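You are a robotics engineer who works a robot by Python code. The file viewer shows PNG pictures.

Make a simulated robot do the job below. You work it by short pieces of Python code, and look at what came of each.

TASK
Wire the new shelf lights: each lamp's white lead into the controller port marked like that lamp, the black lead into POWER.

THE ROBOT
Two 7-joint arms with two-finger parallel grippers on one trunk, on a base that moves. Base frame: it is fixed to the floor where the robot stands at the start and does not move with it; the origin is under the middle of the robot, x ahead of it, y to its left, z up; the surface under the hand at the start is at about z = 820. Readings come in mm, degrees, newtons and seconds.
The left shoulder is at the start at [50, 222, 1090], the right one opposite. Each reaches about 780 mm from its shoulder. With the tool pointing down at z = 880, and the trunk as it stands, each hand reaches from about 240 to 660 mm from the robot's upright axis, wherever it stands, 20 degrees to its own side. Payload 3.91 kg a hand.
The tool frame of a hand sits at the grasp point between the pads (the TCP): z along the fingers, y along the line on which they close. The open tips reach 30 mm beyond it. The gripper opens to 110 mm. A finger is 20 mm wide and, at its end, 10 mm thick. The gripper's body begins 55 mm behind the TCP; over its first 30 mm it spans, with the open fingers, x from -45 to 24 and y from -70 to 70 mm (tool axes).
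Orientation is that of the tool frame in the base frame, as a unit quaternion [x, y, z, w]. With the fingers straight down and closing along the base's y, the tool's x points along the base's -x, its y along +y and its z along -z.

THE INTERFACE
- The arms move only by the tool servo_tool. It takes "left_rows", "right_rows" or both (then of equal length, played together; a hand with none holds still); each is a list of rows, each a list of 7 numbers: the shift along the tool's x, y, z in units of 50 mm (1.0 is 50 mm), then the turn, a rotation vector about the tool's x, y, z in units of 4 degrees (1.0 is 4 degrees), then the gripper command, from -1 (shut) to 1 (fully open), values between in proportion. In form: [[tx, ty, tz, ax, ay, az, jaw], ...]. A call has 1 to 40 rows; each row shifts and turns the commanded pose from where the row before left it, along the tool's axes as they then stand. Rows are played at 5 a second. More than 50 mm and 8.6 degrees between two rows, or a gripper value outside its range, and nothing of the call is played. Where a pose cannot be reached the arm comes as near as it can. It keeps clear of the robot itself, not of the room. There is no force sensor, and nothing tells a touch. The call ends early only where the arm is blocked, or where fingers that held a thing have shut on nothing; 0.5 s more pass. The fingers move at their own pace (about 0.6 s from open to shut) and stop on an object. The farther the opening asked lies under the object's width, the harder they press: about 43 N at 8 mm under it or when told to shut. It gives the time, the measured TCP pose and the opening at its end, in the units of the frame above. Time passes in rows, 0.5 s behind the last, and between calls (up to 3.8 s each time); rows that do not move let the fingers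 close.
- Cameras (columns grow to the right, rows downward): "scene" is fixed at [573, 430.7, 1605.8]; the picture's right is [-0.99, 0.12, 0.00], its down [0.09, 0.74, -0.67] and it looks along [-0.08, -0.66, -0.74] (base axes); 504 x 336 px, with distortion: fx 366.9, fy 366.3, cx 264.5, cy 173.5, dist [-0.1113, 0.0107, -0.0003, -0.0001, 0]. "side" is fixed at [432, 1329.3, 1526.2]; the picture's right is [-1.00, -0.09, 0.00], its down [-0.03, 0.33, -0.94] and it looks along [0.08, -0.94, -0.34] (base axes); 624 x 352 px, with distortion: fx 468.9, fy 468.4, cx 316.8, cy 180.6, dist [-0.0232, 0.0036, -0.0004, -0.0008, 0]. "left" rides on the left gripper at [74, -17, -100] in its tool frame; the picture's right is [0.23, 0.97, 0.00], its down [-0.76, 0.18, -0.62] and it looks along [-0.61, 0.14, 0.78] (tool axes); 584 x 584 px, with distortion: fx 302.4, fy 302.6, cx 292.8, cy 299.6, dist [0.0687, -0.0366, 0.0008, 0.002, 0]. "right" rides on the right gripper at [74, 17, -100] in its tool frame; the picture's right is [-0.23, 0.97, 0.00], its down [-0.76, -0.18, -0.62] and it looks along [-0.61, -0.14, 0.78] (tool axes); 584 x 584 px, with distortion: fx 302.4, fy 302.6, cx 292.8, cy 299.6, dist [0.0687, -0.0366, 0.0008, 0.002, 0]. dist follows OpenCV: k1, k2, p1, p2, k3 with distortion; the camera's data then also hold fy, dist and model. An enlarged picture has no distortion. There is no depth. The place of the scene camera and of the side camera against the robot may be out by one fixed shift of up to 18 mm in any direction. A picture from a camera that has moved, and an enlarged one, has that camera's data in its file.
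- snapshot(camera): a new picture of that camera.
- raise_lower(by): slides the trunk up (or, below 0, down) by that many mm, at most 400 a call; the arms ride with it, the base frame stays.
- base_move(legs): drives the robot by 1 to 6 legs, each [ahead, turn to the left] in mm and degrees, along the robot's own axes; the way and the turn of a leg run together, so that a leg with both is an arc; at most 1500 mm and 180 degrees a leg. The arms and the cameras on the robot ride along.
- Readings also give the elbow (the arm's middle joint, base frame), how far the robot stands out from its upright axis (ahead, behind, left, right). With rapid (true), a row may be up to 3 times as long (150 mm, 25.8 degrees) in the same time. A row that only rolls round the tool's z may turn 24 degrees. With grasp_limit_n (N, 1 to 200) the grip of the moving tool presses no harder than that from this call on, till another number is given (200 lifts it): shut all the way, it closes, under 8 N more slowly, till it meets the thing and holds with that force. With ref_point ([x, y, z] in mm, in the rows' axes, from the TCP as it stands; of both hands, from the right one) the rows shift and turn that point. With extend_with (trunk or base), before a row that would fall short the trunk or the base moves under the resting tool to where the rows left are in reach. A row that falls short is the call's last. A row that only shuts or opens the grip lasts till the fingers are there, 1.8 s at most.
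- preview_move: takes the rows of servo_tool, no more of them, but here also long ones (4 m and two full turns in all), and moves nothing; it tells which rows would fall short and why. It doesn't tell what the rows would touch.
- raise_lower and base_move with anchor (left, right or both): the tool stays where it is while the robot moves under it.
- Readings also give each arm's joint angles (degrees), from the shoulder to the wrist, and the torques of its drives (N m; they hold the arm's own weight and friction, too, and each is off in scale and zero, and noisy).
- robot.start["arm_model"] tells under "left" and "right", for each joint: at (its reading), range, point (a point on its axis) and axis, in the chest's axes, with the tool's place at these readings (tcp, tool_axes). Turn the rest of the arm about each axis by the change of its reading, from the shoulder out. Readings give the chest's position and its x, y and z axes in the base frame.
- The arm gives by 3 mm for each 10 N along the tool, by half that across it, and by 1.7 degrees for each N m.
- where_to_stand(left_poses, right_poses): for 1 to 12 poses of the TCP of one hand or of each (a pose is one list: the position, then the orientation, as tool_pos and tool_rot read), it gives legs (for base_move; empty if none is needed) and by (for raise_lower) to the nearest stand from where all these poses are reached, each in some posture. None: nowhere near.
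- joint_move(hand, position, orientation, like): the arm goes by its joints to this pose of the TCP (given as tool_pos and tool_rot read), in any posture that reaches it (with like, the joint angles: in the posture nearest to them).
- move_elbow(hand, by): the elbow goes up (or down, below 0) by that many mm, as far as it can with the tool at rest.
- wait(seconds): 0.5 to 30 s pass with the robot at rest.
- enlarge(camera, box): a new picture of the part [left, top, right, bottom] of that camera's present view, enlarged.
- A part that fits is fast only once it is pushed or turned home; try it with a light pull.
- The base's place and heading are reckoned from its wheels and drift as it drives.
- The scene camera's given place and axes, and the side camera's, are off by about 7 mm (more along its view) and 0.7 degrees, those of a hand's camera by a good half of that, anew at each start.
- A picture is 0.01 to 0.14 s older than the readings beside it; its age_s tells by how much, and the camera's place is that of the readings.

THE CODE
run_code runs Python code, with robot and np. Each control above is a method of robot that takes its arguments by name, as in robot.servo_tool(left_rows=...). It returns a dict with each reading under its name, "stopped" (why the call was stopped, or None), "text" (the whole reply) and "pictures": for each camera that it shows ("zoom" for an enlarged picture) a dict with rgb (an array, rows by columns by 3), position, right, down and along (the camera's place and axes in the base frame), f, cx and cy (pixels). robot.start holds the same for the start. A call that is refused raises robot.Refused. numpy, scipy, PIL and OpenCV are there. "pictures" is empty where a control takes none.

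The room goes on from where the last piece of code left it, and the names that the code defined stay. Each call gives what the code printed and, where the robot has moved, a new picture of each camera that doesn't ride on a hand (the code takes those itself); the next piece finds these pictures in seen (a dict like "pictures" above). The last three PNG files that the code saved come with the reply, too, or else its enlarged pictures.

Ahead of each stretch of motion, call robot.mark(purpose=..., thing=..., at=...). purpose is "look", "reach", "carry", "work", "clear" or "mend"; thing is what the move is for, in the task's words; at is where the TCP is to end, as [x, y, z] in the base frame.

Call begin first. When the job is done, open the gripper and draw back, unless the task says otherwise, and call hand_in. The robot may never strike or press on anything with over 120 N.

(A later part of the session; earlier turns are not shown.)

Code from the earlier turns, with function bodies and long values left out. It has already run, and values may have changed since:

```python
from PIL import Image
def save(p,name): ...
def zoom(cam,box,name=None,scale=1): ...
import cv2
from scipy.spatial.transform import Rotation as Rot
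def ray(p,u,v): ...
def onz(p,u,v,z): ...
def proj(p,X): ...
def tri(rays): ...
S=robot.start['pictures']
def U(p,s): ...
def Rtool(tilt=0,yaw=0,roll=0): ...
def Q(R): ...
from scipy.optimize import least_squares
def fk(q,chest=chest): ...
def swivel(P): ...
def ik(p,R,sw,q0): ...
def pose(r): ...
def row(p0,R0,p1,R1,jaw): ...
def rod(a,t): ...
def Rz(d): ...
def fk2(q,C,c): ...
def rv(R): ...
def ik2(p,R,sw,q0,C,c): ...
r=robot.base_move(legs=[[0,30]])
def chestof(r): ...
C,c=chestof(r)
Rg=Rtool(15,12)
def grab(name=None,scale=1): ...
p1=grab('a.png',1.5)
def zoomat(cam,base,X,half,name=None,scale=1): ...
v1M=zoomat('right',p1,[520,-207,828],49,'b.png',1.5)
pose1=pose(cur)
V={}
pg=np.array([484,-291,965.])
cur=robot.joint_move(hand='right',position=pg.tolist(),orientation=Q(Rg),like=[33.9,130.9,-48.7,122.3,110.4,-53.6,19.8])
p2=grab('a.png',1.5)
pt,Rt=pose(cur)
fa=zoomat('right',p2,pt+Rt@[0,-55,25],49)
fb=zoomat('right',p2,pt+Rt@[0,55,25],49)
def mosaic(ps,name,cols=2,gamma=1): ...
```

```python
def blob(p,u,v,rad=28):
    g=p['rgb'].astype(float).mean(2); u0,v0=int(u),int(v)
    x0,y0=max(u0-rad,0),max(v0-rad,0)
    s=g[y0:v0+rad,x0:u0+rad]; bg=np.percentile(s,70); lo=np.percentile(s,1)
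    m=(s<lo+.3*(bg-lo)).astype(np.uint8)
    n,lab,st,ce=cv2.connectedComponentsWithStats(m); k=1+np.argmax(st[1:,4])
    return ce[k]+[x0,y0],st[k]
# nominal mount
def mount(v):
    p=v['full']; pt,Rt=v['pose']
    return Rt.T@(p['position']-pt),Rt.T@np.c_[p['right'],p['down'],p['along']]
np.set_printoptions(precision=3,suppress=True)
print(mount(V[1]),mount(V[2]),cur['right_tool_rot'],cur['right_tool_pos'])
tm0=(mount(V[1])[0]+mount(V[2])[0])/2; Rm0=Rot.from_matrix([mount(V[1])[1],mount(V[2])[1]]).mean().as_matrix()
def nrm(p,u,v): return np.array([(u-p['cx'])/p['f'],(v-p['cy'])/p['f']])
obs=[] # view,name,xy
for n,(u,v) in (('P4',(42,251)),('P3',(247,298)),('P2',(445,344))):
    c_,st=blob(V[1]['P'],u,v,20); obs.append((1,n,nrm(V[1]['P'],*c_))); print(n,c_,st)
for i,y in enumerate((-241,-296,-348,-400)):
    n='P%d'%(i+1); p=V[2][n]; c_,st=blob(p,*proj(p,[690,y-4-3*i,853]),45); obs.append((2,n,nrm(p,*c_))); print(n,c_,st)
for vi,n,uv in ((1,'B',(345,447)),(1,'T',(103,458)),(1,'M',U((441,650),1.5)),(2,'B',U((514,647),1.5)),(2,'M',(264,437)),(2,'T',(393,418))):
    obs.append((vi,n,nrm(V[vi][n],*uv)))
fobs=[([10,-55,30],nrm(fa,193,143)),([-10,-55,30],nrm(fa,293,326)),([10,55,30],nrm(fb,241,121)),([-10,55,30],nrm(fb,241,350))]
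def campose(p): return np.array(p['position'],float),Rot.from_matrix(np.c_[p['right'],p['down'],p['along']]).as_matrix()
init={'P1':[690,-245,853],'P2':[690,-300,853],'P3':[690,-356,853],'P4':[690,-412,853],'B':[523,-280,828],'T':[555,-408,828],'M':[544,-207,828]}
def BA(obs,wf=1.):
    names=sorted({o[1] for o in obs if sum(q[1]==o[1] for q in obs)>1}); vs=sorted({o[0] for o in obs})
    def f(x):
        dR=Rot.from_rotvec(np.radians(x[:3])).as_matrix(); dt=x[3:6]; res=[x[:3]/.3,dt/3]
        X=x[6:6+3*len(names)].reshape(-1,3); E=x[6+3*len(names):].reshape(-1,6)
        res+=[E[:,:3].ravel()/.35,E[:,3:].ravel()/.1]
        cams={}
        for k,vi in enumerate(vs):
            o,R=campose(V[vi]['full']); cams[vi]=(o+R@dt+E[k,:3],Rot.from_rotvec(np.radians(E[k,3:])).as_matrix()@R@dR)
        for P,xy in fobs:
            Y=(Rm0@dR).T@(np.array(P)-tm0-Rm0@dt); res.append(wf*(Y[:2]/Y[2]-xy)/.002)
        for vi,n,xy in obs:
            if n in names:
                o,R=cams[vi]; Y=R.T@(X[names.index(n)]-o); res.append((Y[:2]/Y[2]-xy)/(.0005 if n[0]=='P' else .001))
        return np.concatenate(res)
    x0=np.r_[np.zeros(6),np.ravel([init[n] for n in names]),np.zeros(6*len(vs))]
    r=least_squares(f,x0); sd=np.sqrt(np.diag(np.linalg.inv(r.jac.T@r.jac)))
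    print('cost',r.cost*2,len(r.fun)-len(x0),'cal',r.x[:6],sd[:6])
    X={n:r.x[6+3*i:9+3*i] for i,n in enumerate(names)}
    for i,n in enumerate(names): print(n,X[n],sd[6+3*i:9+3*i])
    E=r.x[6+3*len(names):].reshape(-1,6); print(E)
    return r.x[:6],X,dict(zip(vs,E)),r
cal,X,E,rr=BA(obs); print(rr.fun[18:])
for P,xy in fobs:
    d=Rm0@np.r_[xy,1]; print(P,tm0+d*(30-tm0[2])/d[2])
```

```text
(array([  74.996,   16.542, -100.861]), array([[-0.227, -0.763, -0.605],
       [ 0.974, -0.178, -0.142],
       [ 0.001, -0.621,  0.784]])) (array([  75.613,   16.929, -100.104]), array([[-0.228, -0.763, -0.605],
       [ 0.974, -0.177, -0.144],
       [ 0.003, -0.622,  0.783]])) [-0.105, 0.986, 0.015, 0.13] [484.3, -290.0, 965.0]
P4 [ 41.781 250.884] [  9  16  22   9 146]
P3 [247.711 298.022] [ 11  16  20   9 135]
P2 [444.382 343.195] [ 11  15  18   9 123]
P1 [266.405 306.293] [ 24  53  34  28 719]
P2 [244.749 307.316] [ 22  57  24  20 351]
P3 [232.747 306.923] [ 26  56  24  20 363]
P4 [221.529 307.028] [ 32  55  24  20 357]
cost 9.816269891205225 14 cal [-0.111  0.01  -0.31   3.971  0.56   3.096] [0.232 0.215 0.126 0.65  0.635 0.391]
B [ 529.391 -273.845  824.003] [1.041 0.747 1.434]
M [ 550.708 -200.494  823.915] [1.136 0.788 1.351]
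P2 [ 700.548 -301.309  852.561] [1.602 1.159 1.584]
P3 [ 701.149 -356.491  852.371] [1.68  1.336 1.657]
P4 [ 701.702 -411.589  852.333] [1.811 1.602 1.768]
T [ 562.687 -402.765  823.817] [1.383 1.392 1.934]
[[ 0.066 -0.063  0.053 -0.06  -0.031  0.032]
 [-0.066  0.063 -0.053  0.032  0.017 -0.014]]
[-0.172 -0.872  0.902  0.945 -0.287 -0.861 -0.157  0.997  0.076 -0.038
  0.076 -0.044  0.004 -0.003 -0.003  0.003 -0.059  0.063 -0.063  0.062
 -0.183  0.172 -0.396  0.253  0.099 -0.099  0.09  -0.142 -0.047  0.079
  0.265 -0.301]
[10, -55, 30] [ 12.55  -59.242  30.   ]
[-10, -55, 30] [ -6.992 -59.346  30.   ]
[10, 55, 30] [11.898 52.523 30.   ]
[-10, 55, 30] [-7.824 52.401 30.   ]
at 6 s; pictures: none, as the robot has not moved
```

```python
from scipy.ndimage import map_coordinates, gaussian_filter
from scipy.spatial import ConvexHull
def corr(p,E_=None):
    o,R=campose(p); dR=Rot.from_rotvec(np.radians(cal[:3])).as_matrix()
    o=o+R@cal[3:6]; R=R@dR
    if E_ is not None: o=o+E_[:3]; R=Rot.from_rotvec(np.radians(E_[3:])).as_matrix()@R
    q=dict(p); q.update(position=o,right=R[:,0],down=R[:,1],along=R[:,2]); return q
def projN(p,X):
    Y=(X-p['position'])@np.c_[p['right'],p['down'],p['along']]
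    return np.c_[p['cx']+p['f']*Y[:,0]/Y[:,2],p['cy']+p['f']*Y[:,1]/Y[:,2]]
_o=np.array([[np.cos(a)*np.cos(b),np.sin(a)*np.cos(b),np.sin(b)] for a in np.linspace(0,np.pi/2,7) for b in np.linspace(0,np.pi/2,7)])
_c=np.array([[0,np.cos(a),np.sin(a)] for a in np.linspace(0,2*np.pi,24,endpoint=False)])
def parts(d):
    # origin: centre of the body's front face, x along the pin
    L,W,H,r,PL,PR,TR,TL,CL,C0,C1=d
    body=np.vstack([(np.array([L/2-r,W/2-r,H/2-r])+r*_o)*[a,b,c] for a in(1,-1) for b in(1,-1) for c in(1,-1)])-[L/2,0,0]
    pin=np.vstack([_c*PR,_c*PR+[PL-TL,0,0],_c*TR+[PL,0,0]])
    cone=np.vstack([_c*C0-[L,0,0],_c*C1-[L+CL,0,0]])
    return body,pin,cone
def Rplug(a): return Rot.from_euler('ZYX',a,degrees=True).as_matrix()  # yaw, pitch (down +), roll
def hulls(p,x,d):
    R=Rplug(x[3:6]); return [ConvexHull(projN(p,P@R.T+x[:3])) for P in parts(d)]
def sdist(h,pts): return (pts@h.equations[:,:2].T+h.equations[:,2]).max(1)
def edges(p,x,d,N,step=4,thr=2.,gam=1):
    hs=hulls(p,x,d); out=[]
    img=[gaussian_filter(255*(p['rgb'][...,k]/255.)**gam,.8) for k in range(3)]; Hh,Ww=img[0].shape
    for k,h in enumerate(hs):
        P=h.points[np.r_[h.vertices,h.vertices[0]]]; s=np.r_[0,np.cumsum(np.linalg.norm(np.diff(P,axis=0),axis=1))]
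        t=np.arange(0,s[-1],step if k!=1 else step/2); pts=np.c_[np.interp(t,s,P[:,0]),np.interp(t,s,P[:,1])]
        nr=h.equations[(pts@h.equations[:,:2].T+h.equations[:,2]).argmax(1),:2]
        ok=(pts[:,0]>N+2)&(pts[:,1]>N+2)&(pts[:,0]<Ww-N-3)&(pts[:,1]<Hh-N-3)
        for j,g in enumerate(hs):
            if j!=k: ok&=sdist(g,pts)>4
        if k==2:
            R=Rplug(x[3:6]); a=projN(p,np.array([x[:3]-R[:,0]*d[0],x[:3]-R[:,0]*(d[0]+d[8])])); a=a[1]-a[0]; a/=np.linalg.norm(a); ok&=(nr@a<.6)
        if 'mask' in p: ok&=p['mask'](pts,k)
        e=[]
        for q,n in zip(pts[ok],nr[ok]):
            ss=np.arange(-N,N+.01,.25); L=q+ss[:,None]*n
            pr=np.array([map_coordinates(i,[L[:,1],L[:,0]],order=1) for i in img])
            g=gaussian_filter(np.linalg.norm(np.gradient(pr,.25,axis=1),axis=0),2,mode='nearest'); i=g.argmax()
            if g[i]>thr and 0<i<len(ss)-1: e.append(L[i])
        out.append(np.array(e).reshape(-1,2))
    return out
def fit(sets,xs,d,fx,fd,Ns=(12,6,3),prior=None,gam=1):
    xs=[np.array(x,float) for x in xs]; d=np.array(d,float)
    for N in Ns:
        Es=[[edges(p,x,d,N,gam=gam) for p in ps] for ps,x in zip(sets,xs)]
        def un(y):
            dd=d.copy(); dd[fd]=y[:len(fd)]; X=[]
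            for i,x in enumerate(xs):
                xx=x.copy(); xx[fx]=xx[fx]+y[len(fd)+i*len(fx):len(fd)+(i+1)*len(fx)]; X.append(xx)
            return X,dd
        def f(y):
            X,dd=un(y); res=[]
            for ps,x,E_ in zip(sets,X,Es):
                for p,e in zip(ps,E_):
                    for h,q in zip(hulls(p,x,dd),e):
                        if len(q): res.append(sdist(h,q))
                if prior: res.append(prior(x))
            return np.concatenate(res)
        r=least_squares(f,np.r_[d[fd],np.zeros(len(fx)*len(xs))],loss='soft_l1' if N>3 else 'cauchy',f_scale=.7,max_nfev=25)
        xs,d=un(r.x)
    print('n',len(r.fun),'med',np.median(abs(r.fun)))
    return xs,d,Es
def draw(p,x,d,E_=None):
    im=p['rgb'].copy()
    for h in hulls(p,x,d): cv2.polylines(im,[np.round(h.points[h.vertices]*16).astype(np.int32)],True,(255,0,0),1,cv2.LINE_AA,4)
    if E_:
        for e in E_:
            for q in e: im[int(round(q[1])),int(round(q[0]))]=(0,255,0)
    return im
dW=[30,15,15,2.5,14,1.75,.9,1.5,12,4.8,3]
sets=[[corr(V[i][n],E[i]) for i in (1,2)] for n in 'BMT']
xs=[np.r_[X[n]-14*Rz(y)[:,0],y,0,0] for n,y in zip('BMT',(16,7,7))]
import time; t=time.time()
xs,dW,Es=fit(sets,xs,dW,[0,1,2,3],[0,1,2],Ns=(14,10))
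xs,dW,Es=fit(sets,xs,dW,[0,1,2,3],[0,1,2,3,4,5,6,7,9,10],Ns=(8,5,3))
print(xs,dW,time.time()-t)
mosaic([draw(p,x,dW,e) for ps,x,E_ in zip(sets[:2],xs,Es) for p,e in zip(ps,E_)],'a.png')
```

```text
n 783 med 3.658898535955295
n 516 med 0.8450313606760993
[array([ 515.477, -276.685,  823.841,   14.672,    0.   ,    0.   ]), array([ 537.278, -200.633,  823.725,    4.306,    0.   ,    0.   ]), array([ 549.143, -404.281,  823.275,    6.617,    0.   ,    0.   ])] [27.246 16.63  14.774  2.349 13.988  1.304  0.41   5.392 12.     1.299
  2.679] 4.416077136993408
at 6 s; pictures: a.png
```

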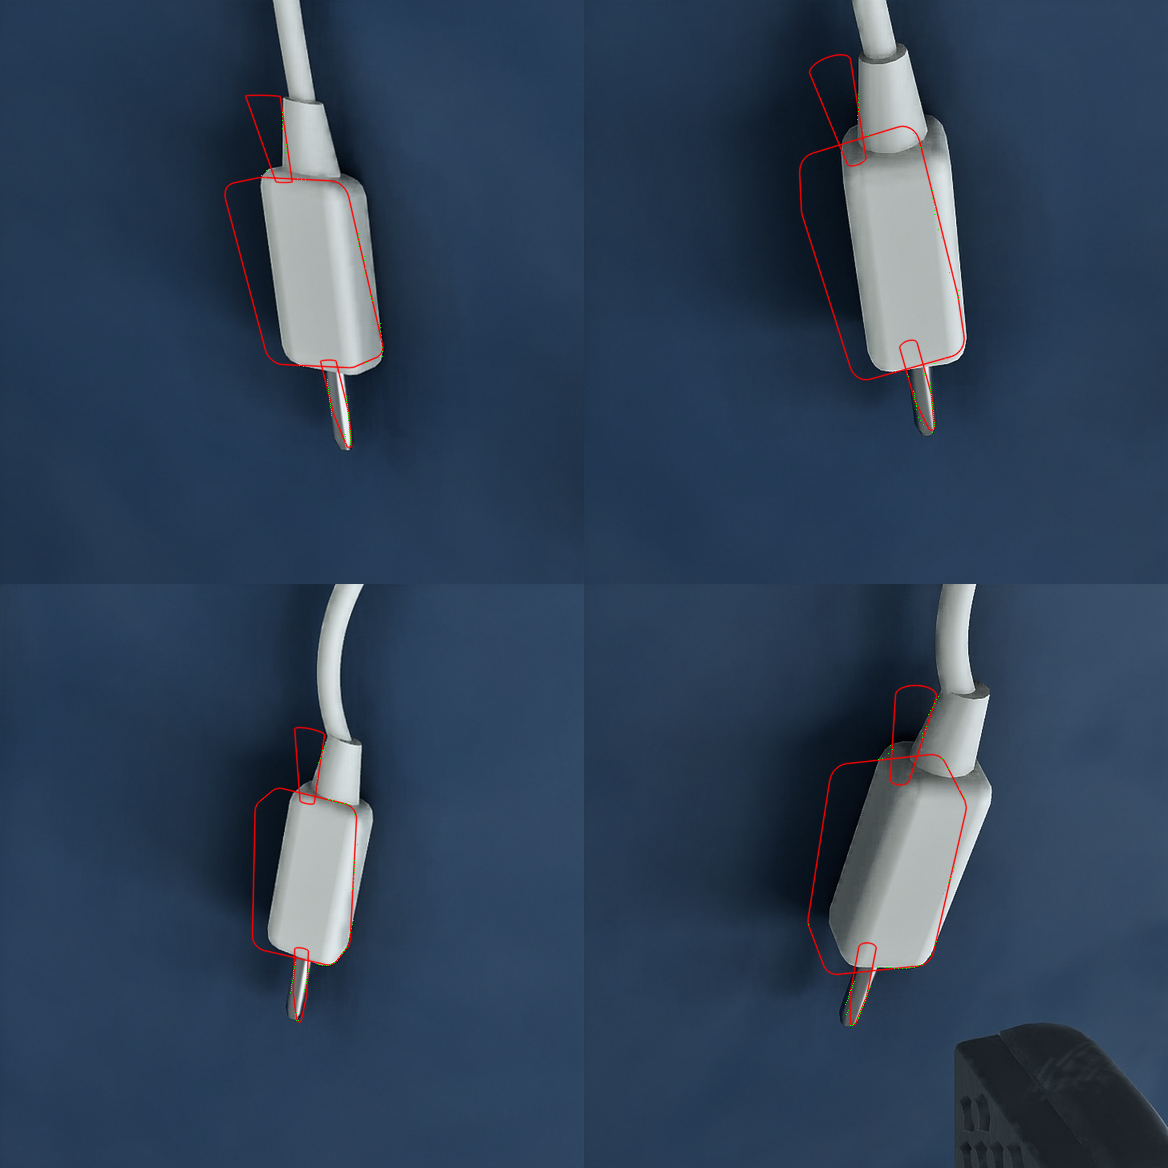

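```python
dW=[30,14,15,2.5,14,1.75,.9,1.5,12,4.8,3]
xs=[np.r_[X[n]-14*Rz(y)[:,0],y,0,0] for n,y in zip('BMT',(6,-5,-3))]
xs,dW,Es=fit(sets,xs,dW,[0,1,2,3],[0,1,2],Ns=(20,14,10))
xs,dW,Es=fit(sets,xs,dW,[0,1,2,3],[0,1,2,3,4,9,10],Ns=(8,5,3))
print(xs,dW)
mosaic([draw(p,x,dW,e) for ps,x,E_ in zip(sets,xs,Es) for p,e in zip(ps,E_)],'a.png',3)
```

```text
n 1314 med 0.7466725502060854
n 1140 med 0.19858369743499793
[array([ 515.916, -275.36 ,  824.075,    6.658,    0.   ,    0.   ]), array([ 537.132, -199.831,  824.158,   -4.171,    0.   ,    0.   ]), array([ 549.218, -402.409,  823.943,   -1.764,    0.   ,    0.   ])] [30.092 14.129 14.208  3.163 13.579  1.75   0.9    1.5   12.     4.564
  2.744]
at 6 s; pictures: a.png
```

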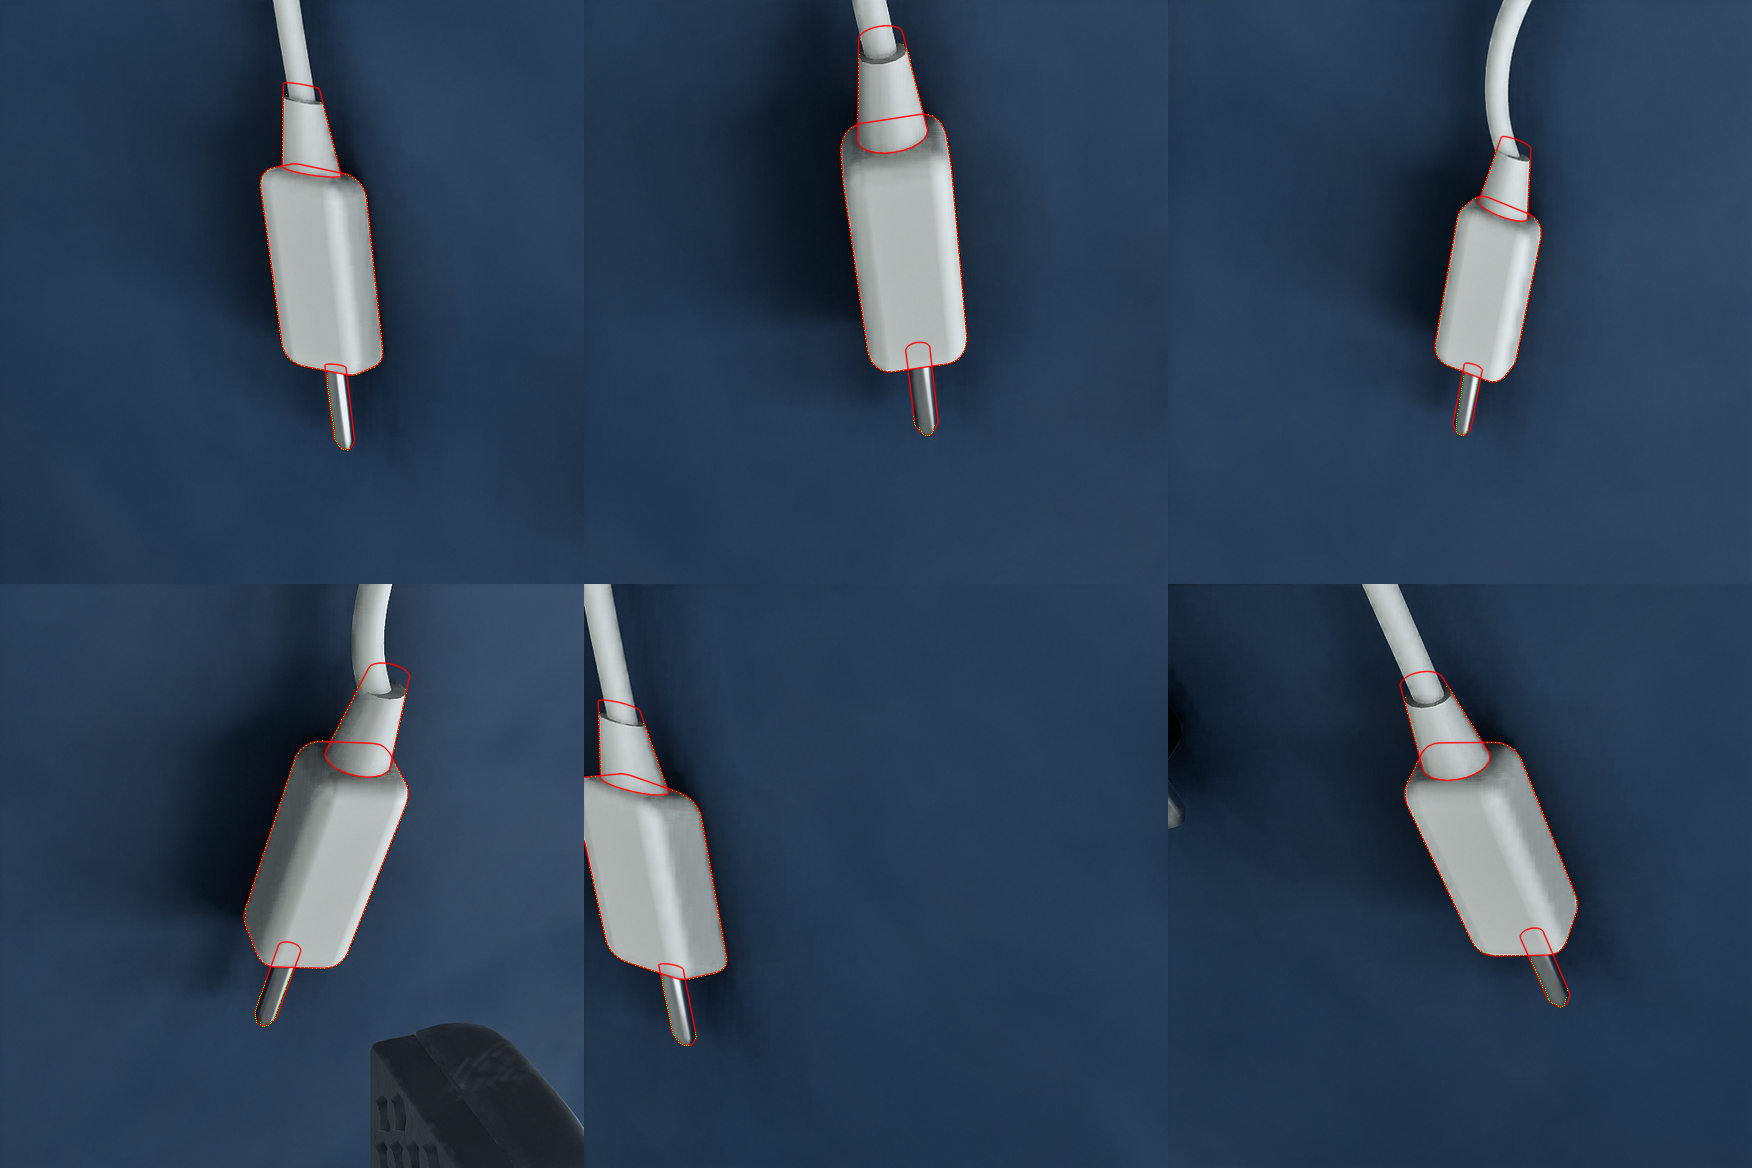

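```python
np.set_printoptions(precision=2,suppress=True)
dW=np.array([30.05,14.1,14.1,3.1,13.7,1.65,.9,1.5,10,4.55,3.05])
plug=dict(zip('BMT',xs))
TILT=12; GZ=27.; GB=17.
cmd=[pg.copy(),Rg.copy(),1.0]
def J(w): return w/55-1
def ease(n):
    t=np.arange(1,n+1)/n; return .5*t+.5*(3*t*t-2*t**3)
def play(poses,jaws,preview=False,**kw):
    global cur
    rows=[]; p0,R0=cmd[0],cmd[1]
    for (p,R),j in zip(poses,jaws):
        rows.append([float(x) for x in row(p0,R0,p,R,j)]); p0,R0=p,R
    if preview:
        print(robot.preview_move(right_rows=rows)['text']); return
    cur=robot.servo_tool(right_rows=rows,**kw); cmd[:]=[p0.copy(),R0.copy(),jaws[-1]]
    pm,Rm=pose(cur); C,c=chestof(cur); q=np.array(cur['right_joint angles'])
    print('t',cur['t'],'stopped',cur['stopped'],'pos',pm,'err',pm-p0,'roterr',np.degrees(rv(Rm@R0.T)),'w',cur['right_width'])
    print('  q',q,'tq',cur['right_joint torques'],'elbow',cur['right_elbow'],'sw',round(swivel(fk2(q,C,c)[2])),'chest',c)
def move(p,R,n,jaw=None,via=None,**kw):
    p0,R0,j0=cmd; jaw=j0 if jaw is None else jaw; w=rv(R0.T@R)
    cp=[p0]+[np.array(v,float) for v in (via or [])]+[np.array(p,float)]
    def bez(s):
        P=np.array(cp)
        while len(P)>1: P=P[:-1]*(1-s)+P[1:]*s
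        return P[0]
    ss=ease(n)
    play([(bez(s),R0@Rot.from_rotvec(w*s).as_matrix()) for s in ss],[j0+(jaw-j0)*min(1,s*1.4) for s in ss],**kw)
def grasp_pose(x):
    R=Rtool(TILT,x[3]); return x[:3]-GB*Rz(x[3])[:,0]-GZ*R[:,2],R
gp,gR=grasp_pose(plug['B']); print(gp)
robot.mark(purpose='reach',thing="the BOTTOM lamp's white lead",at=gp.tolist())
move(gp-gR[:,2]*25,gR,5,jaw=J(40))
print(cur['pictures'].keys())
def look(vi,targets):
    p=grab(); V[vi]=dict(pose=pose(cur),full=p,cmd=(cmd[0].copy(),cmd[1].copy()),cur=cur)
    for n,(Xp,h) in targets.items(): V[vi][n]=zoomat('right',corr(p),Xp,h)
    return V[vi]
X['P1']=2*X['P2']-X['P3']
v=look(3,{'B':(plug['B'][:3]-[15,0,0],62),**{n:(X[n],49) for n in ('P1','P2','P3','P4')}})
pc=corr(v['B']); x3,_,Es=fit([[pc]],[plug['B']],dW,[0,1,2,3],[],Ns=(25,12,6,3)); print(x3,plug['B'])
mosaic([v['full'],draw(pc,x3[0],dW,Es[0][0])],'a.png')
```

```text
[ 493.46 -277.98  850.49]
t 7.9 stopped None pos [ 489.7 -277.2  874.1] err [ 1.41  1.38 -0.84] roterr [-0.13  0.26 -0.1 ] w 39.7
  q [ 22.1 119.8 -50.5 121.8  94.5 -45.9  38.2] tq [2.48, 10.43, 4.34, -0.04, -0.18, 0.28, 0.09] elbow [253.1, -418.0, 1219.6] sw 54 chest [  -0.2    0.  1089.5]
dict_keys([])
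n 222 med 0.22976748051671336
[array([ 518.81, -275.38,  824.01,    6.75,    0.  ,    0.  ])] [ 515.92 -275.36  824.08    6.66    0.      0.  ]
at 8 s; pictures: scene, side, a.png
```

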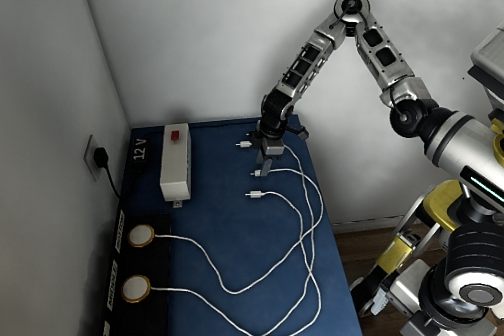

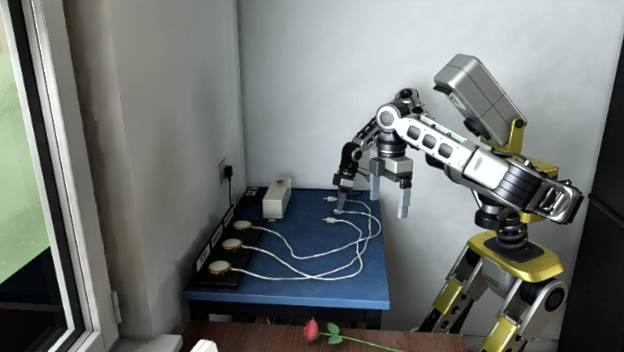

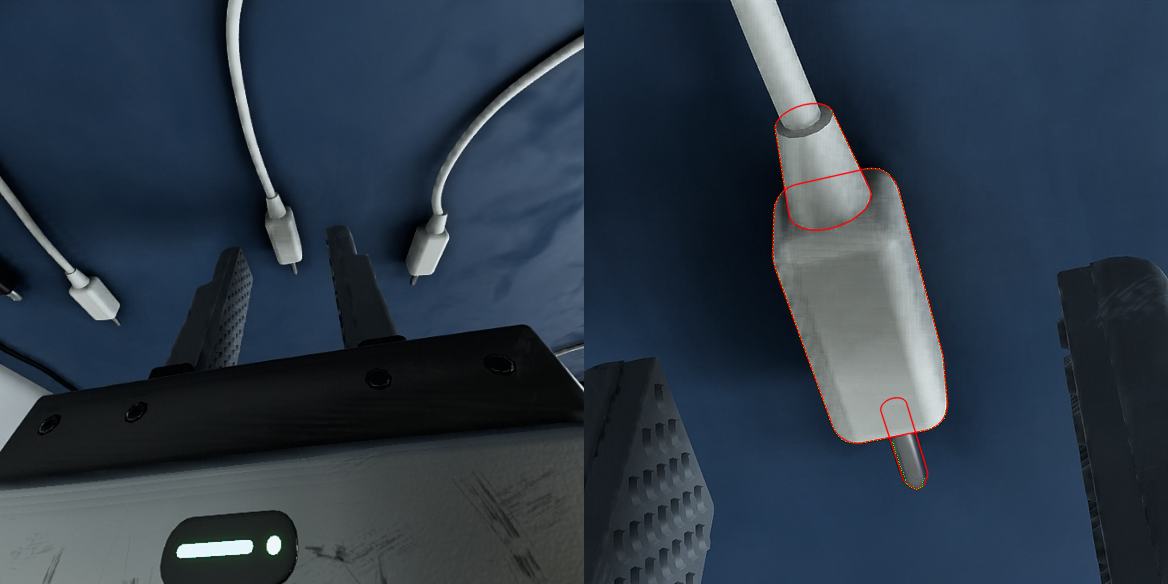

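```python
def toolfrom(p):
    o,R=campose(p); Rt=R@Rm0.T; return o-Rt@tm0,Rt
for k in ('full','B','P1','P4'):
    a,b=toolfrom(V[3][k]); print(k,a,np.degrees(rv(b@cmd[1].T)),V[3][k]['age_s'])
print(mount(V[3])[0],tm0)
v=look(4,{'B':(plug['B'][:3]-[15,0,0],62),'M':(plug['M'][:3]-[15,0,0],62),'T':(plug['T'][:3]-[15,0,0],62)})
a,b=toolfrom(v['B']); print(a,np.degrees(rv(b@cmd[1].T)))
ims=[]
for n in 'BMT':
    pc=corr(v[n]); x3,_,Es=fit([[pc]],[plug[n]+[3,0,0,0,0,0]],dW,[0,1,2,3],[],Ns=(25,12,6,3)); print(n,x3,plug[n]); ims.append(draw(pc,x3[0],dW,Es[0][0]))
    for i in (1,2):
        print('  single view',i,fit([[corr(V[i][n])]],[plug[n]],dW,[0,1,2,3],[],Ns=(12,6,3))[0])
mosaic(ims,'a.png',3)
```

```text
full [ 493.06 -276.52  873.56] [ 0.05  0.06 -0.07] 0.034
B [ 493.06 -276.52  873.56] [ 0.05  0.06 -0.07] 0.034
P1 [ 493.06 -276.52  873.56] [ 0.05  0.06 -0.07] 0.034
P4 [ 493.06 -276.52  873.56] [ 0.05  0.06 -0.07] 0.034
[ 72.46  16.78 -99.02] [  75.3    16.74 -100.48]
[ 493.06 -276.52  873.56] [ 0.05  0.06 -0.07]
n 222 med 0.2242941134758638
B [array([ 518.79, -275.38,  824.02,    6.75,    0.  ,    0.  ])] [ 515.92 -275.36  824.08    6.66    0.      0.  ]
n 223 med 0.17355038335341533
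  single view 1 [array([ 515.53, -274.92,  823.92,    6.65,    0.  ,    0.  ])]
n 192 med 0.1731209621248695
  single view 2 [array([ 515.89, -275.56,  824.37,    6.59,    0.  ,    0.  ])]
n 227 med 0.2263182750959345
M [array([ 539.67, -199.98,  824.6 ,   -4.27,    0.  ,    0.  ])] [ 537.13 -199.83  824.16   -4.17    0.      0.  ]
n 171 med 0.25239277341268007
  single view 1 [array([ 537.09, -199.47,  822.97,   -3.77,    0.  ,    0.  ])]
n 212 med 0.2535145719297134
  single view 2 [array([ 537.01, -200.16,  824.51,   -4.29,    0.  ,    0.  ])]
n 217 med 0.22279180228451878
T [array([ 552.24, -402.91,  823.68,   -1.79,    0.  ,    0.  ])] [ 549.22 -402.41  823.94   -1.76    0.      0.  ]
n 168 med 0.10580087161330276
  single view 1 [array([ 548.8 , -402.08,  823.52,   -1.88,    0.  ,    0.  ])]
n 191 med 0.17112358714348375
  single view 2 [array([ 549.14, -402.43,  824.35,   -1.8 ,    0.  ,    0.  ])]
at 8 s; pictures: a.png
```

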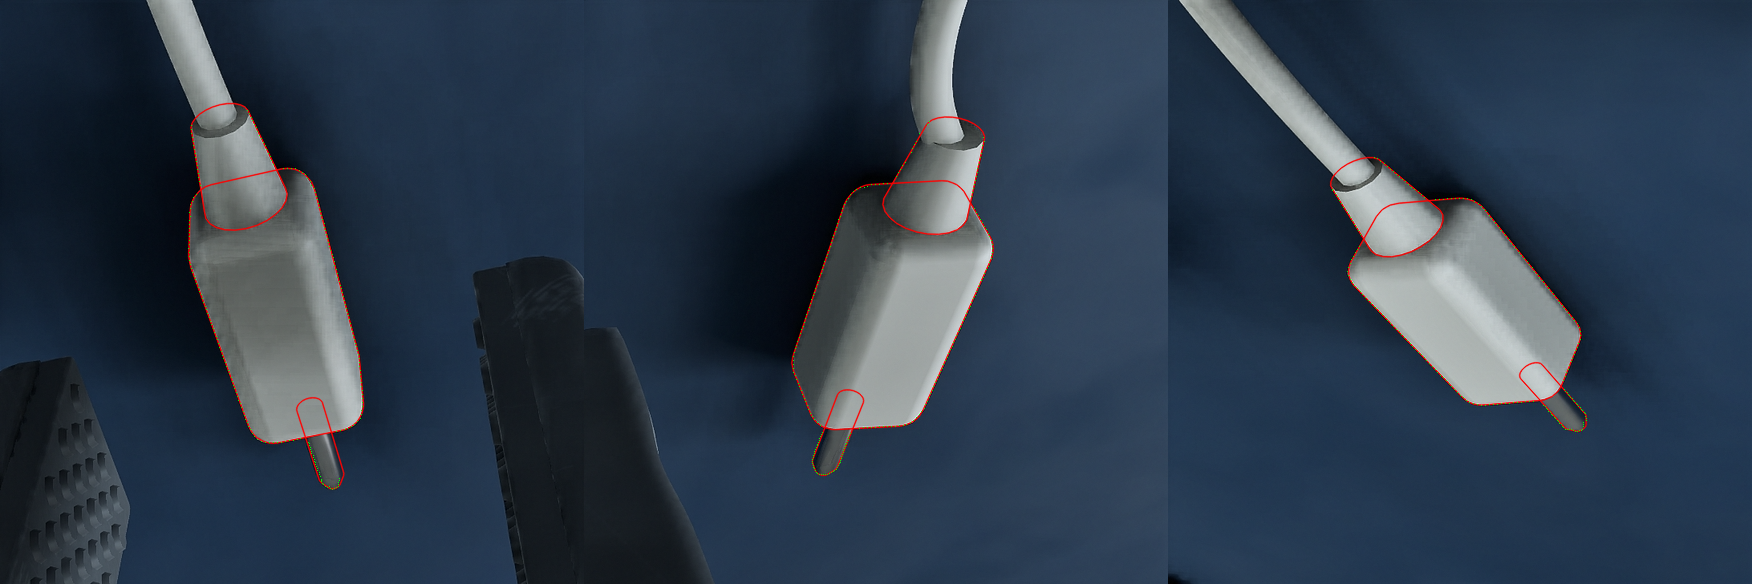

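```python
def approach_delta(v,n,x0,d,gam=1):
    pc=corr(v[n]); x,_,Es=fit([[pc]],[x0],d,[0,1,2,3],[],Ns=(25,12,6,3),gam=gam); x=x[0]
    a,b=toolfrom(v[n]); gp,gR=grasp_pose(x)
    print('plug',x,'delta',gp-a); mosaic([v['full'],draw(pc,x,d,Es[0][0])],'a.png')
    return gp-a,gR,x
dl,gR,x3=approach_delta(V[4],'B',plug['B']+[3,0,0,0,0,0],dW)
move(cmd[0]+dl,gR,3,jaw=J(30))
v=look(5,{'B':(plug['B'][:3]-[15,0,0],62)})
dl,_,x5=approach_delta(v,'B',plug['B']+[1,0,0,0,0,0],dW)
if abs(dl[2])<1.5 and abs(dl[0])<2.5 and abs(dl[1])<2.5:
    play([(cmd[0],cmd[1])],[-1.0])
    v=look(6,{'B':(plug['B'][:3]-[15,0,0],62)})
    mosaic([V[5]['B'],V[6]['B']],'b.png')
```

```text
n 222 med 0.2242941134758638
plug [ 518.79 -275.38  824.02    6.75    0.      0.  ] delta [  3.28  -1.52 -23.13]
t 8.9 stopped None pos [ 491.3 -279.8  851.5] err [-0.27  0.3  -0.31] roterr [-0.12  0.15 -0.19] w 29.9
  q [ 20.3 117.  -52.1 120.7  90.3 -43.6  40.3] tq [2.35, 9.79, 4.34, -0.51, -0.02, 0.28, -0.01] elbow [262.4, -416.5, 1205.1] sw 53 chest [  -0.4    0.1 1089.6]
n 229 med 0.2569679364002013
plug [ 518.97 -275.66  824.34    6.75    0.      0.  ] delta [ 2.19  0.67 -0.52]
t 9.4 stopped None pos [ 491.9 -279.3  850.7] err [ 0.33  0.8  -1.11] roterr [-0.01  0.16 -0.18] w 12.7
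  q [ 20.3 117.  -52.1 120.7  90.4 -43.5  40.3] tq [2.36, 10.53, 3.43, -0.58, -0.08, 0.0, -0.02] elbow [262.4, -416.5, 1205.1] sw 53 chest [  -0.3    0.2 1089.6]
at 9 s; pictures: scene, side, a.png, b.png
```

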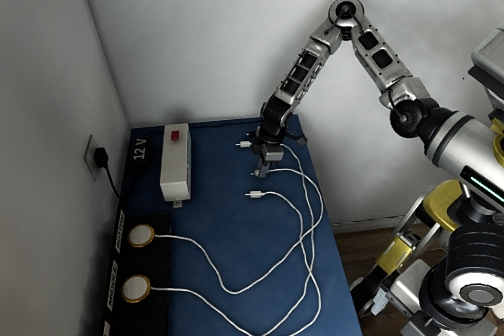

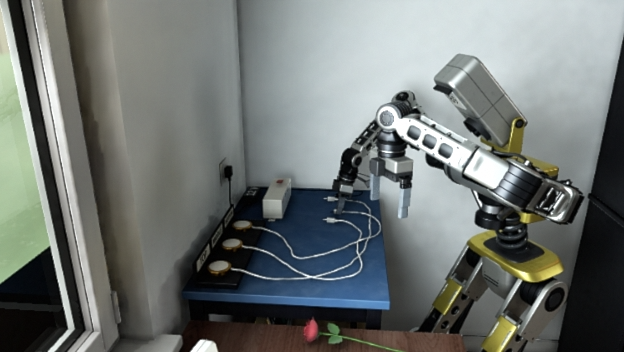

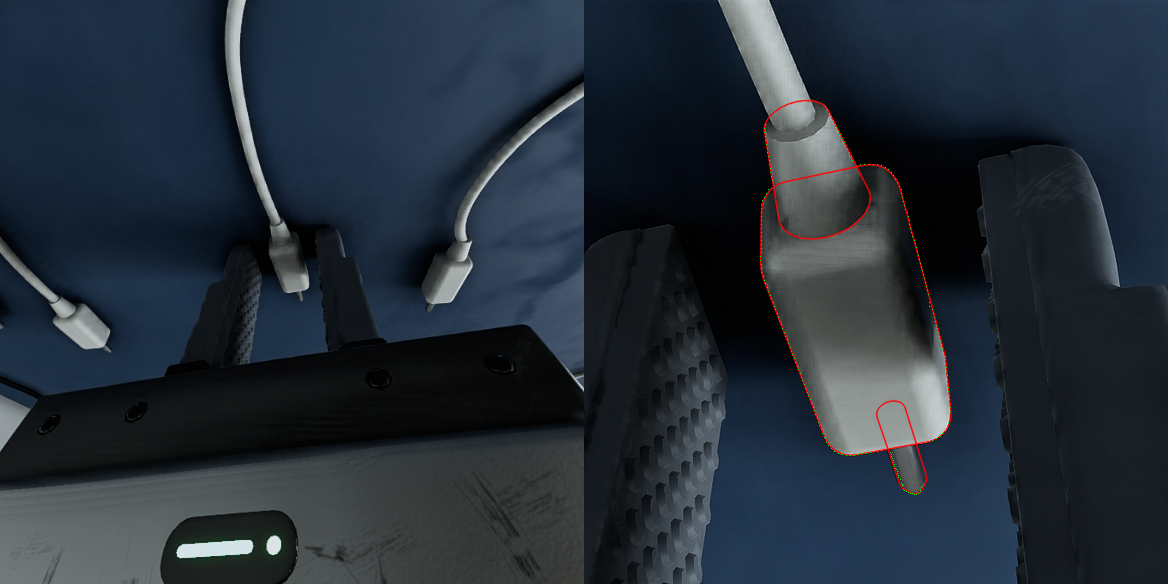

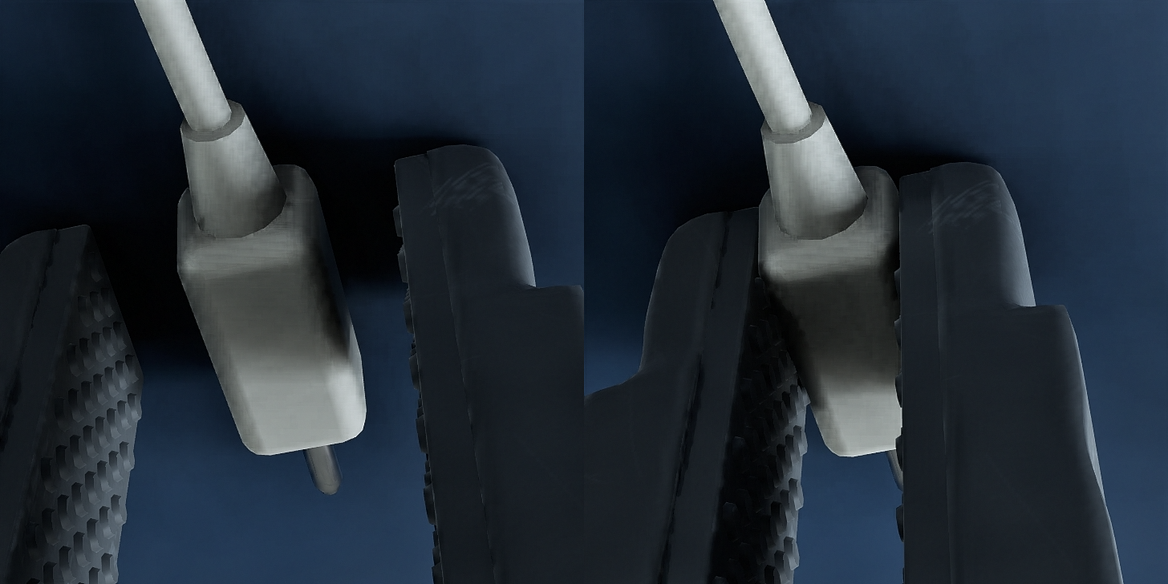

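```python
def intool(p):
    q=dict(p); q.update(position=tm0,right=Rm0[:,0],down=Rm0[:,1],along=Rm0[:,2]); q=corr(q)
    R=Rtool(TILT)   # level frame riding with the tool, origin at the TCP
    for k in ('position','right','down','along'): q[k]=R@q[k]
    return q
def tolevel(p,x):
    a,b=toolfrom(p); M=Rtool(TILT)@b.T
    return np.r_[M@(x[:3]-a),Rot.from_matrix(M@Rplug(x[3:])).as_euler('ZYX',degrees=True)]
def inhand(p,x0,d,fx=(0,1,2,3,4),Ns=(10,5,3),gam=.6):
    q=intool(p); R=Rtool(TILT)
    fh=ConvexHull(projN(q,np.array([R@[a,b,c] for a in(-10,10) for b in(6.3,20) for c in(-30,30)])))
    def mask(pts,k):
        ok=sdist(fh,pts)>9
        return ok
    q['mask']=mask
    x,_,Es=fit([[q]],[x0],d,list(fx),[],Ns=Ns,gam=gam); return x[0],draw(q,x[0],d,Es[0][0])
h5=tolevel(V[5]['B'],x5); print('before closing',h5)
h6,im=inhand(V[6]['B'],h5,dW); print('closed',h6)
YAWC=0.4
def tool_for(port,h,gap,PL=14.):
    # tool pose that puts the pin's tip gap mm before the port, square to the face
    M=Rz(YAWC)@Rplug([h[3],h[4],0]).T
    return port-(gap+PL)*Rz(YAWC)[:,0]-M@h[:3],M@Rtool(TILT)
tp,tR=tool_for(X['P4'],h5,12); print(tp)
robot.mark(purpose='carry',thing="the BOTTOM lamp's white lead",at=tp.tolist())
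via=[cmd[0]+[5,0,55],tp+[-55,15,15]]
move(tp,tR,12,via=via,preview=True)
move(tp,tR,12,via=via)
def held_point(): return cmd[0]+cmd[1]@Rtool(TILT).T@(h5[:3]-[15,0,0])
v=look(7,{'B':(held_point(),62),**{n:(X[n],49) for n in ('P1','P2','P3','P4')}})
h7,im7=inhand(v['B'],h6,dW); print(h7)
mosaic([v['full'],im7,v['P4'],v['P3'],v['P2'],v['P1']],'a.png',3)
```

```text
before closing [ 24.84   0.49 -26.95   0.15   0.05   0.04]
n 114 med 0.2465728827802529
closed [ 25.51  -0.5  -27.18   0.42  -1.79   0.04]
[ 650.84 -412.37  879.26]
every row is in reach
t 12.2 stopped None pos [ 650.3 -412.4  879.4] err [-0.54 -0.03  0.14] roterr [ 0.09 -0.01 -0.01] w 12.7
  q [ 24.7  87.8 -26.6  63.2  88.4 -75.5   3.9] tq [5.14, 14.5, 5.17, 1.51, -0.05, 0.33, 0.08] elbow [320.1, -411.4, 1078.2] sw 89 chest [  -0.1    0.  1089.5]
n 110 med 0.3271086551116156
[ 25.53  -0.47 -27.17   0.47  -1.67   0.04]
at 12 s; pictures: scene, side, a.png
```

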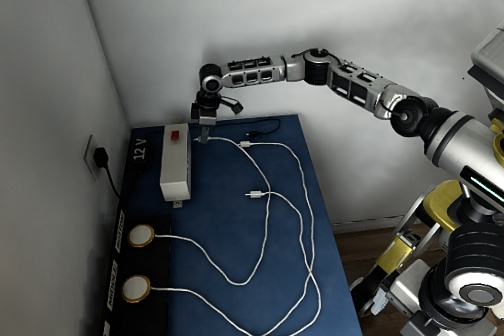

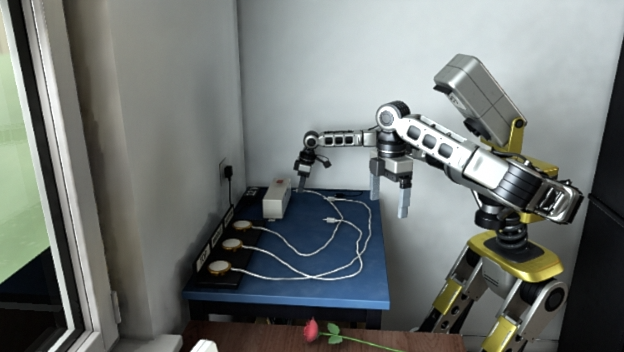

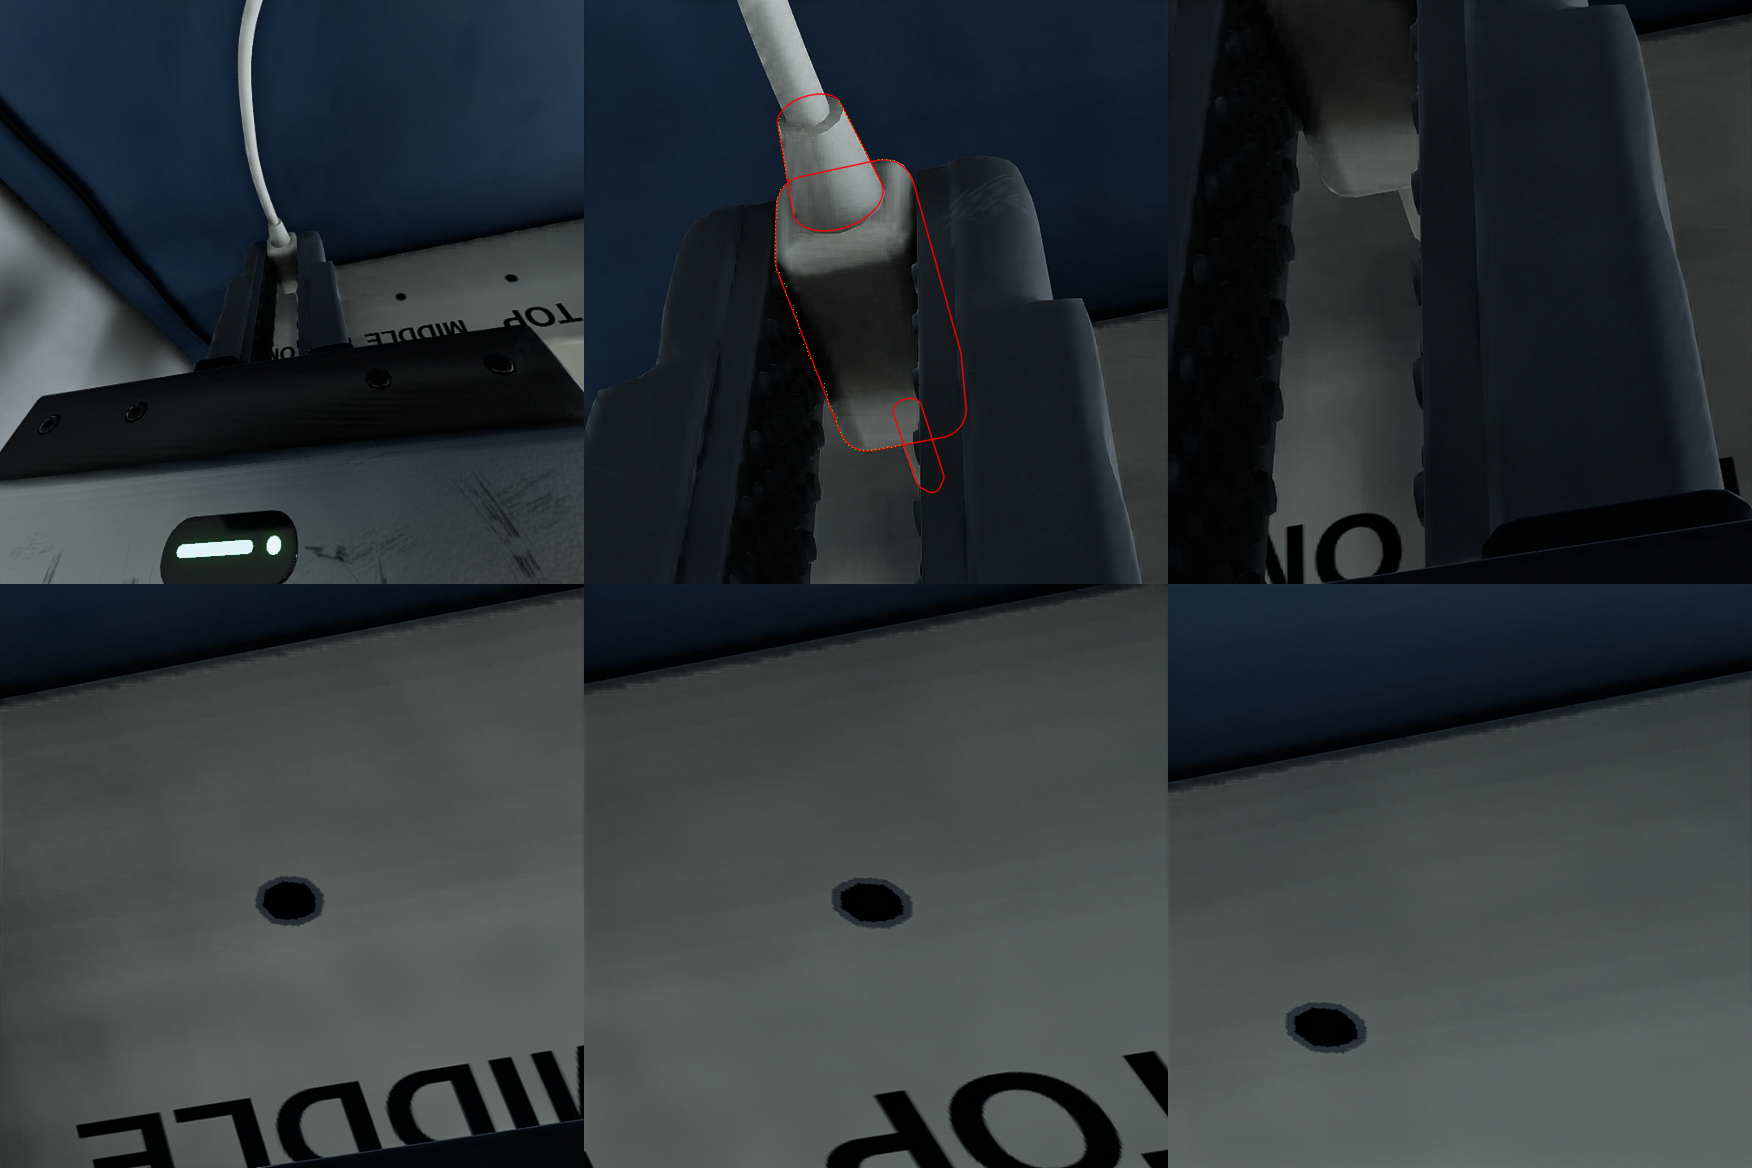

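```python
def hole(p,Xp,rad=70):
    u,v_=proj(corr(p),Xp); g=gaussian_filter(p['rgb'].astype(float).mean(2),.7)
    x0,y0=max(int(u)-rad,0),max(int(v_)-rad,0); s=g[y0:int(v_)+rad,x0:int(u)+rad]
    bg=np.percentile(s,70); lo=np.percentile(s,1)
    n,lab,st,ce=cv2.connectedComponentsWithStats((s<lo+.28*(bg-lo)).astype(np.uint8))
    ks=[k for k in range(1,n) if st[k,4]>80]; k=min(ks,key=lambda k:np.linalg.norm(ce[k]+[x0,y0]-[u,v_]))
    return ce[k]+[x0,y0],st[k][2:]
SP=55.1
def ports_level(v,names,yaw=None):
    rays=[]
    for n in names:
        uv,st=hole(v[n],X[n]); rays.append((int(n[1]),)+ray(intool(v[n]),*uv)); print('   ',n,uv,st)
    a,b=toolfrom(v['full']); M=Rtool(TILT)@b.T
    def P(x,i): return x[:3]-(i-1)*SP*(M@Rz(x[3])@rod([1,0,0],np.radians(x[4])))[:,1]
    def f(x): return np.concatenate([np.cross(P(x,i)-o,d)/.03 for i,o,d in rays]+[[(x[3]-YAWC)/.3,x[4]/.2]])
    r=least_squares(f,np.r_[M@(X['P1']-a),YAWC,0]); print('    yaw,roll',r.x[3:],'cost',r.cost)
    return {'P%d'%i:P(r.x,i) for i in (1,2,3,4)},M
PLv,M7=ports_level(V[7],['P2','P3'])
def tip(h,PL=13.7): return h[:3]+PL*Rplug(h[3:])[:,0]
h7b,_=inhand(V[7]['B'],np.r_[h7[:4],0,0],dW,fx=(0,1,2,3)); print(h7,h7b)
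print('port',PLv['P4'],'tip',tip(h7),tip(h7b),tip(h5))
print('port - tip (base)',M7.T@(PLv['P4']-tip(h7)),M7.T@(PLv['P4']-tip(h7b)))
def fixedzoom(Xp,name='b.png'):
    s1=zoomat('scene',S['scene'],Xp+[-16,14,8],24); s2=zoomat('side',S['side'],Xp+[-16,14,8],26)
    ims=[cv2.resize(s['rgb'],None,fx=2,fy=2,interpolation=cv2.INTER_CUBIC) for s in (s1,s2)]
    mosaic(ims,name,1,gamma=.8); return s1,s2
s1,s2=fixedzoom(X['P4']); print(s1['f'],s2['f'])
```

```text
P2 [287.01 318.38] [  63   39 1880]
    P3 [289.1  316.43] [  54   39 1611]
    yaw,roll [0.37 0.02] cost 0.008598930773230757
n 106 med 0.2843527563858572
[ 25.53  -0.47 -27.17   0.47  -1.67   0.04] [ 24.65  -0.28 -26.58   0.28   0.     0.  ]
port [ 49.31  -0.76 -25.63] tip [ 39.22  -0.35 -26.77] [ 38.35  -0.21 -26.58] [ 38.54   0.53 -26.96]
port - tip (base) [10.09 -0.35  1.15] [10.96 -0.49  0.97]
3739.6 5584.0
at 12 s; pictures: b.png
```

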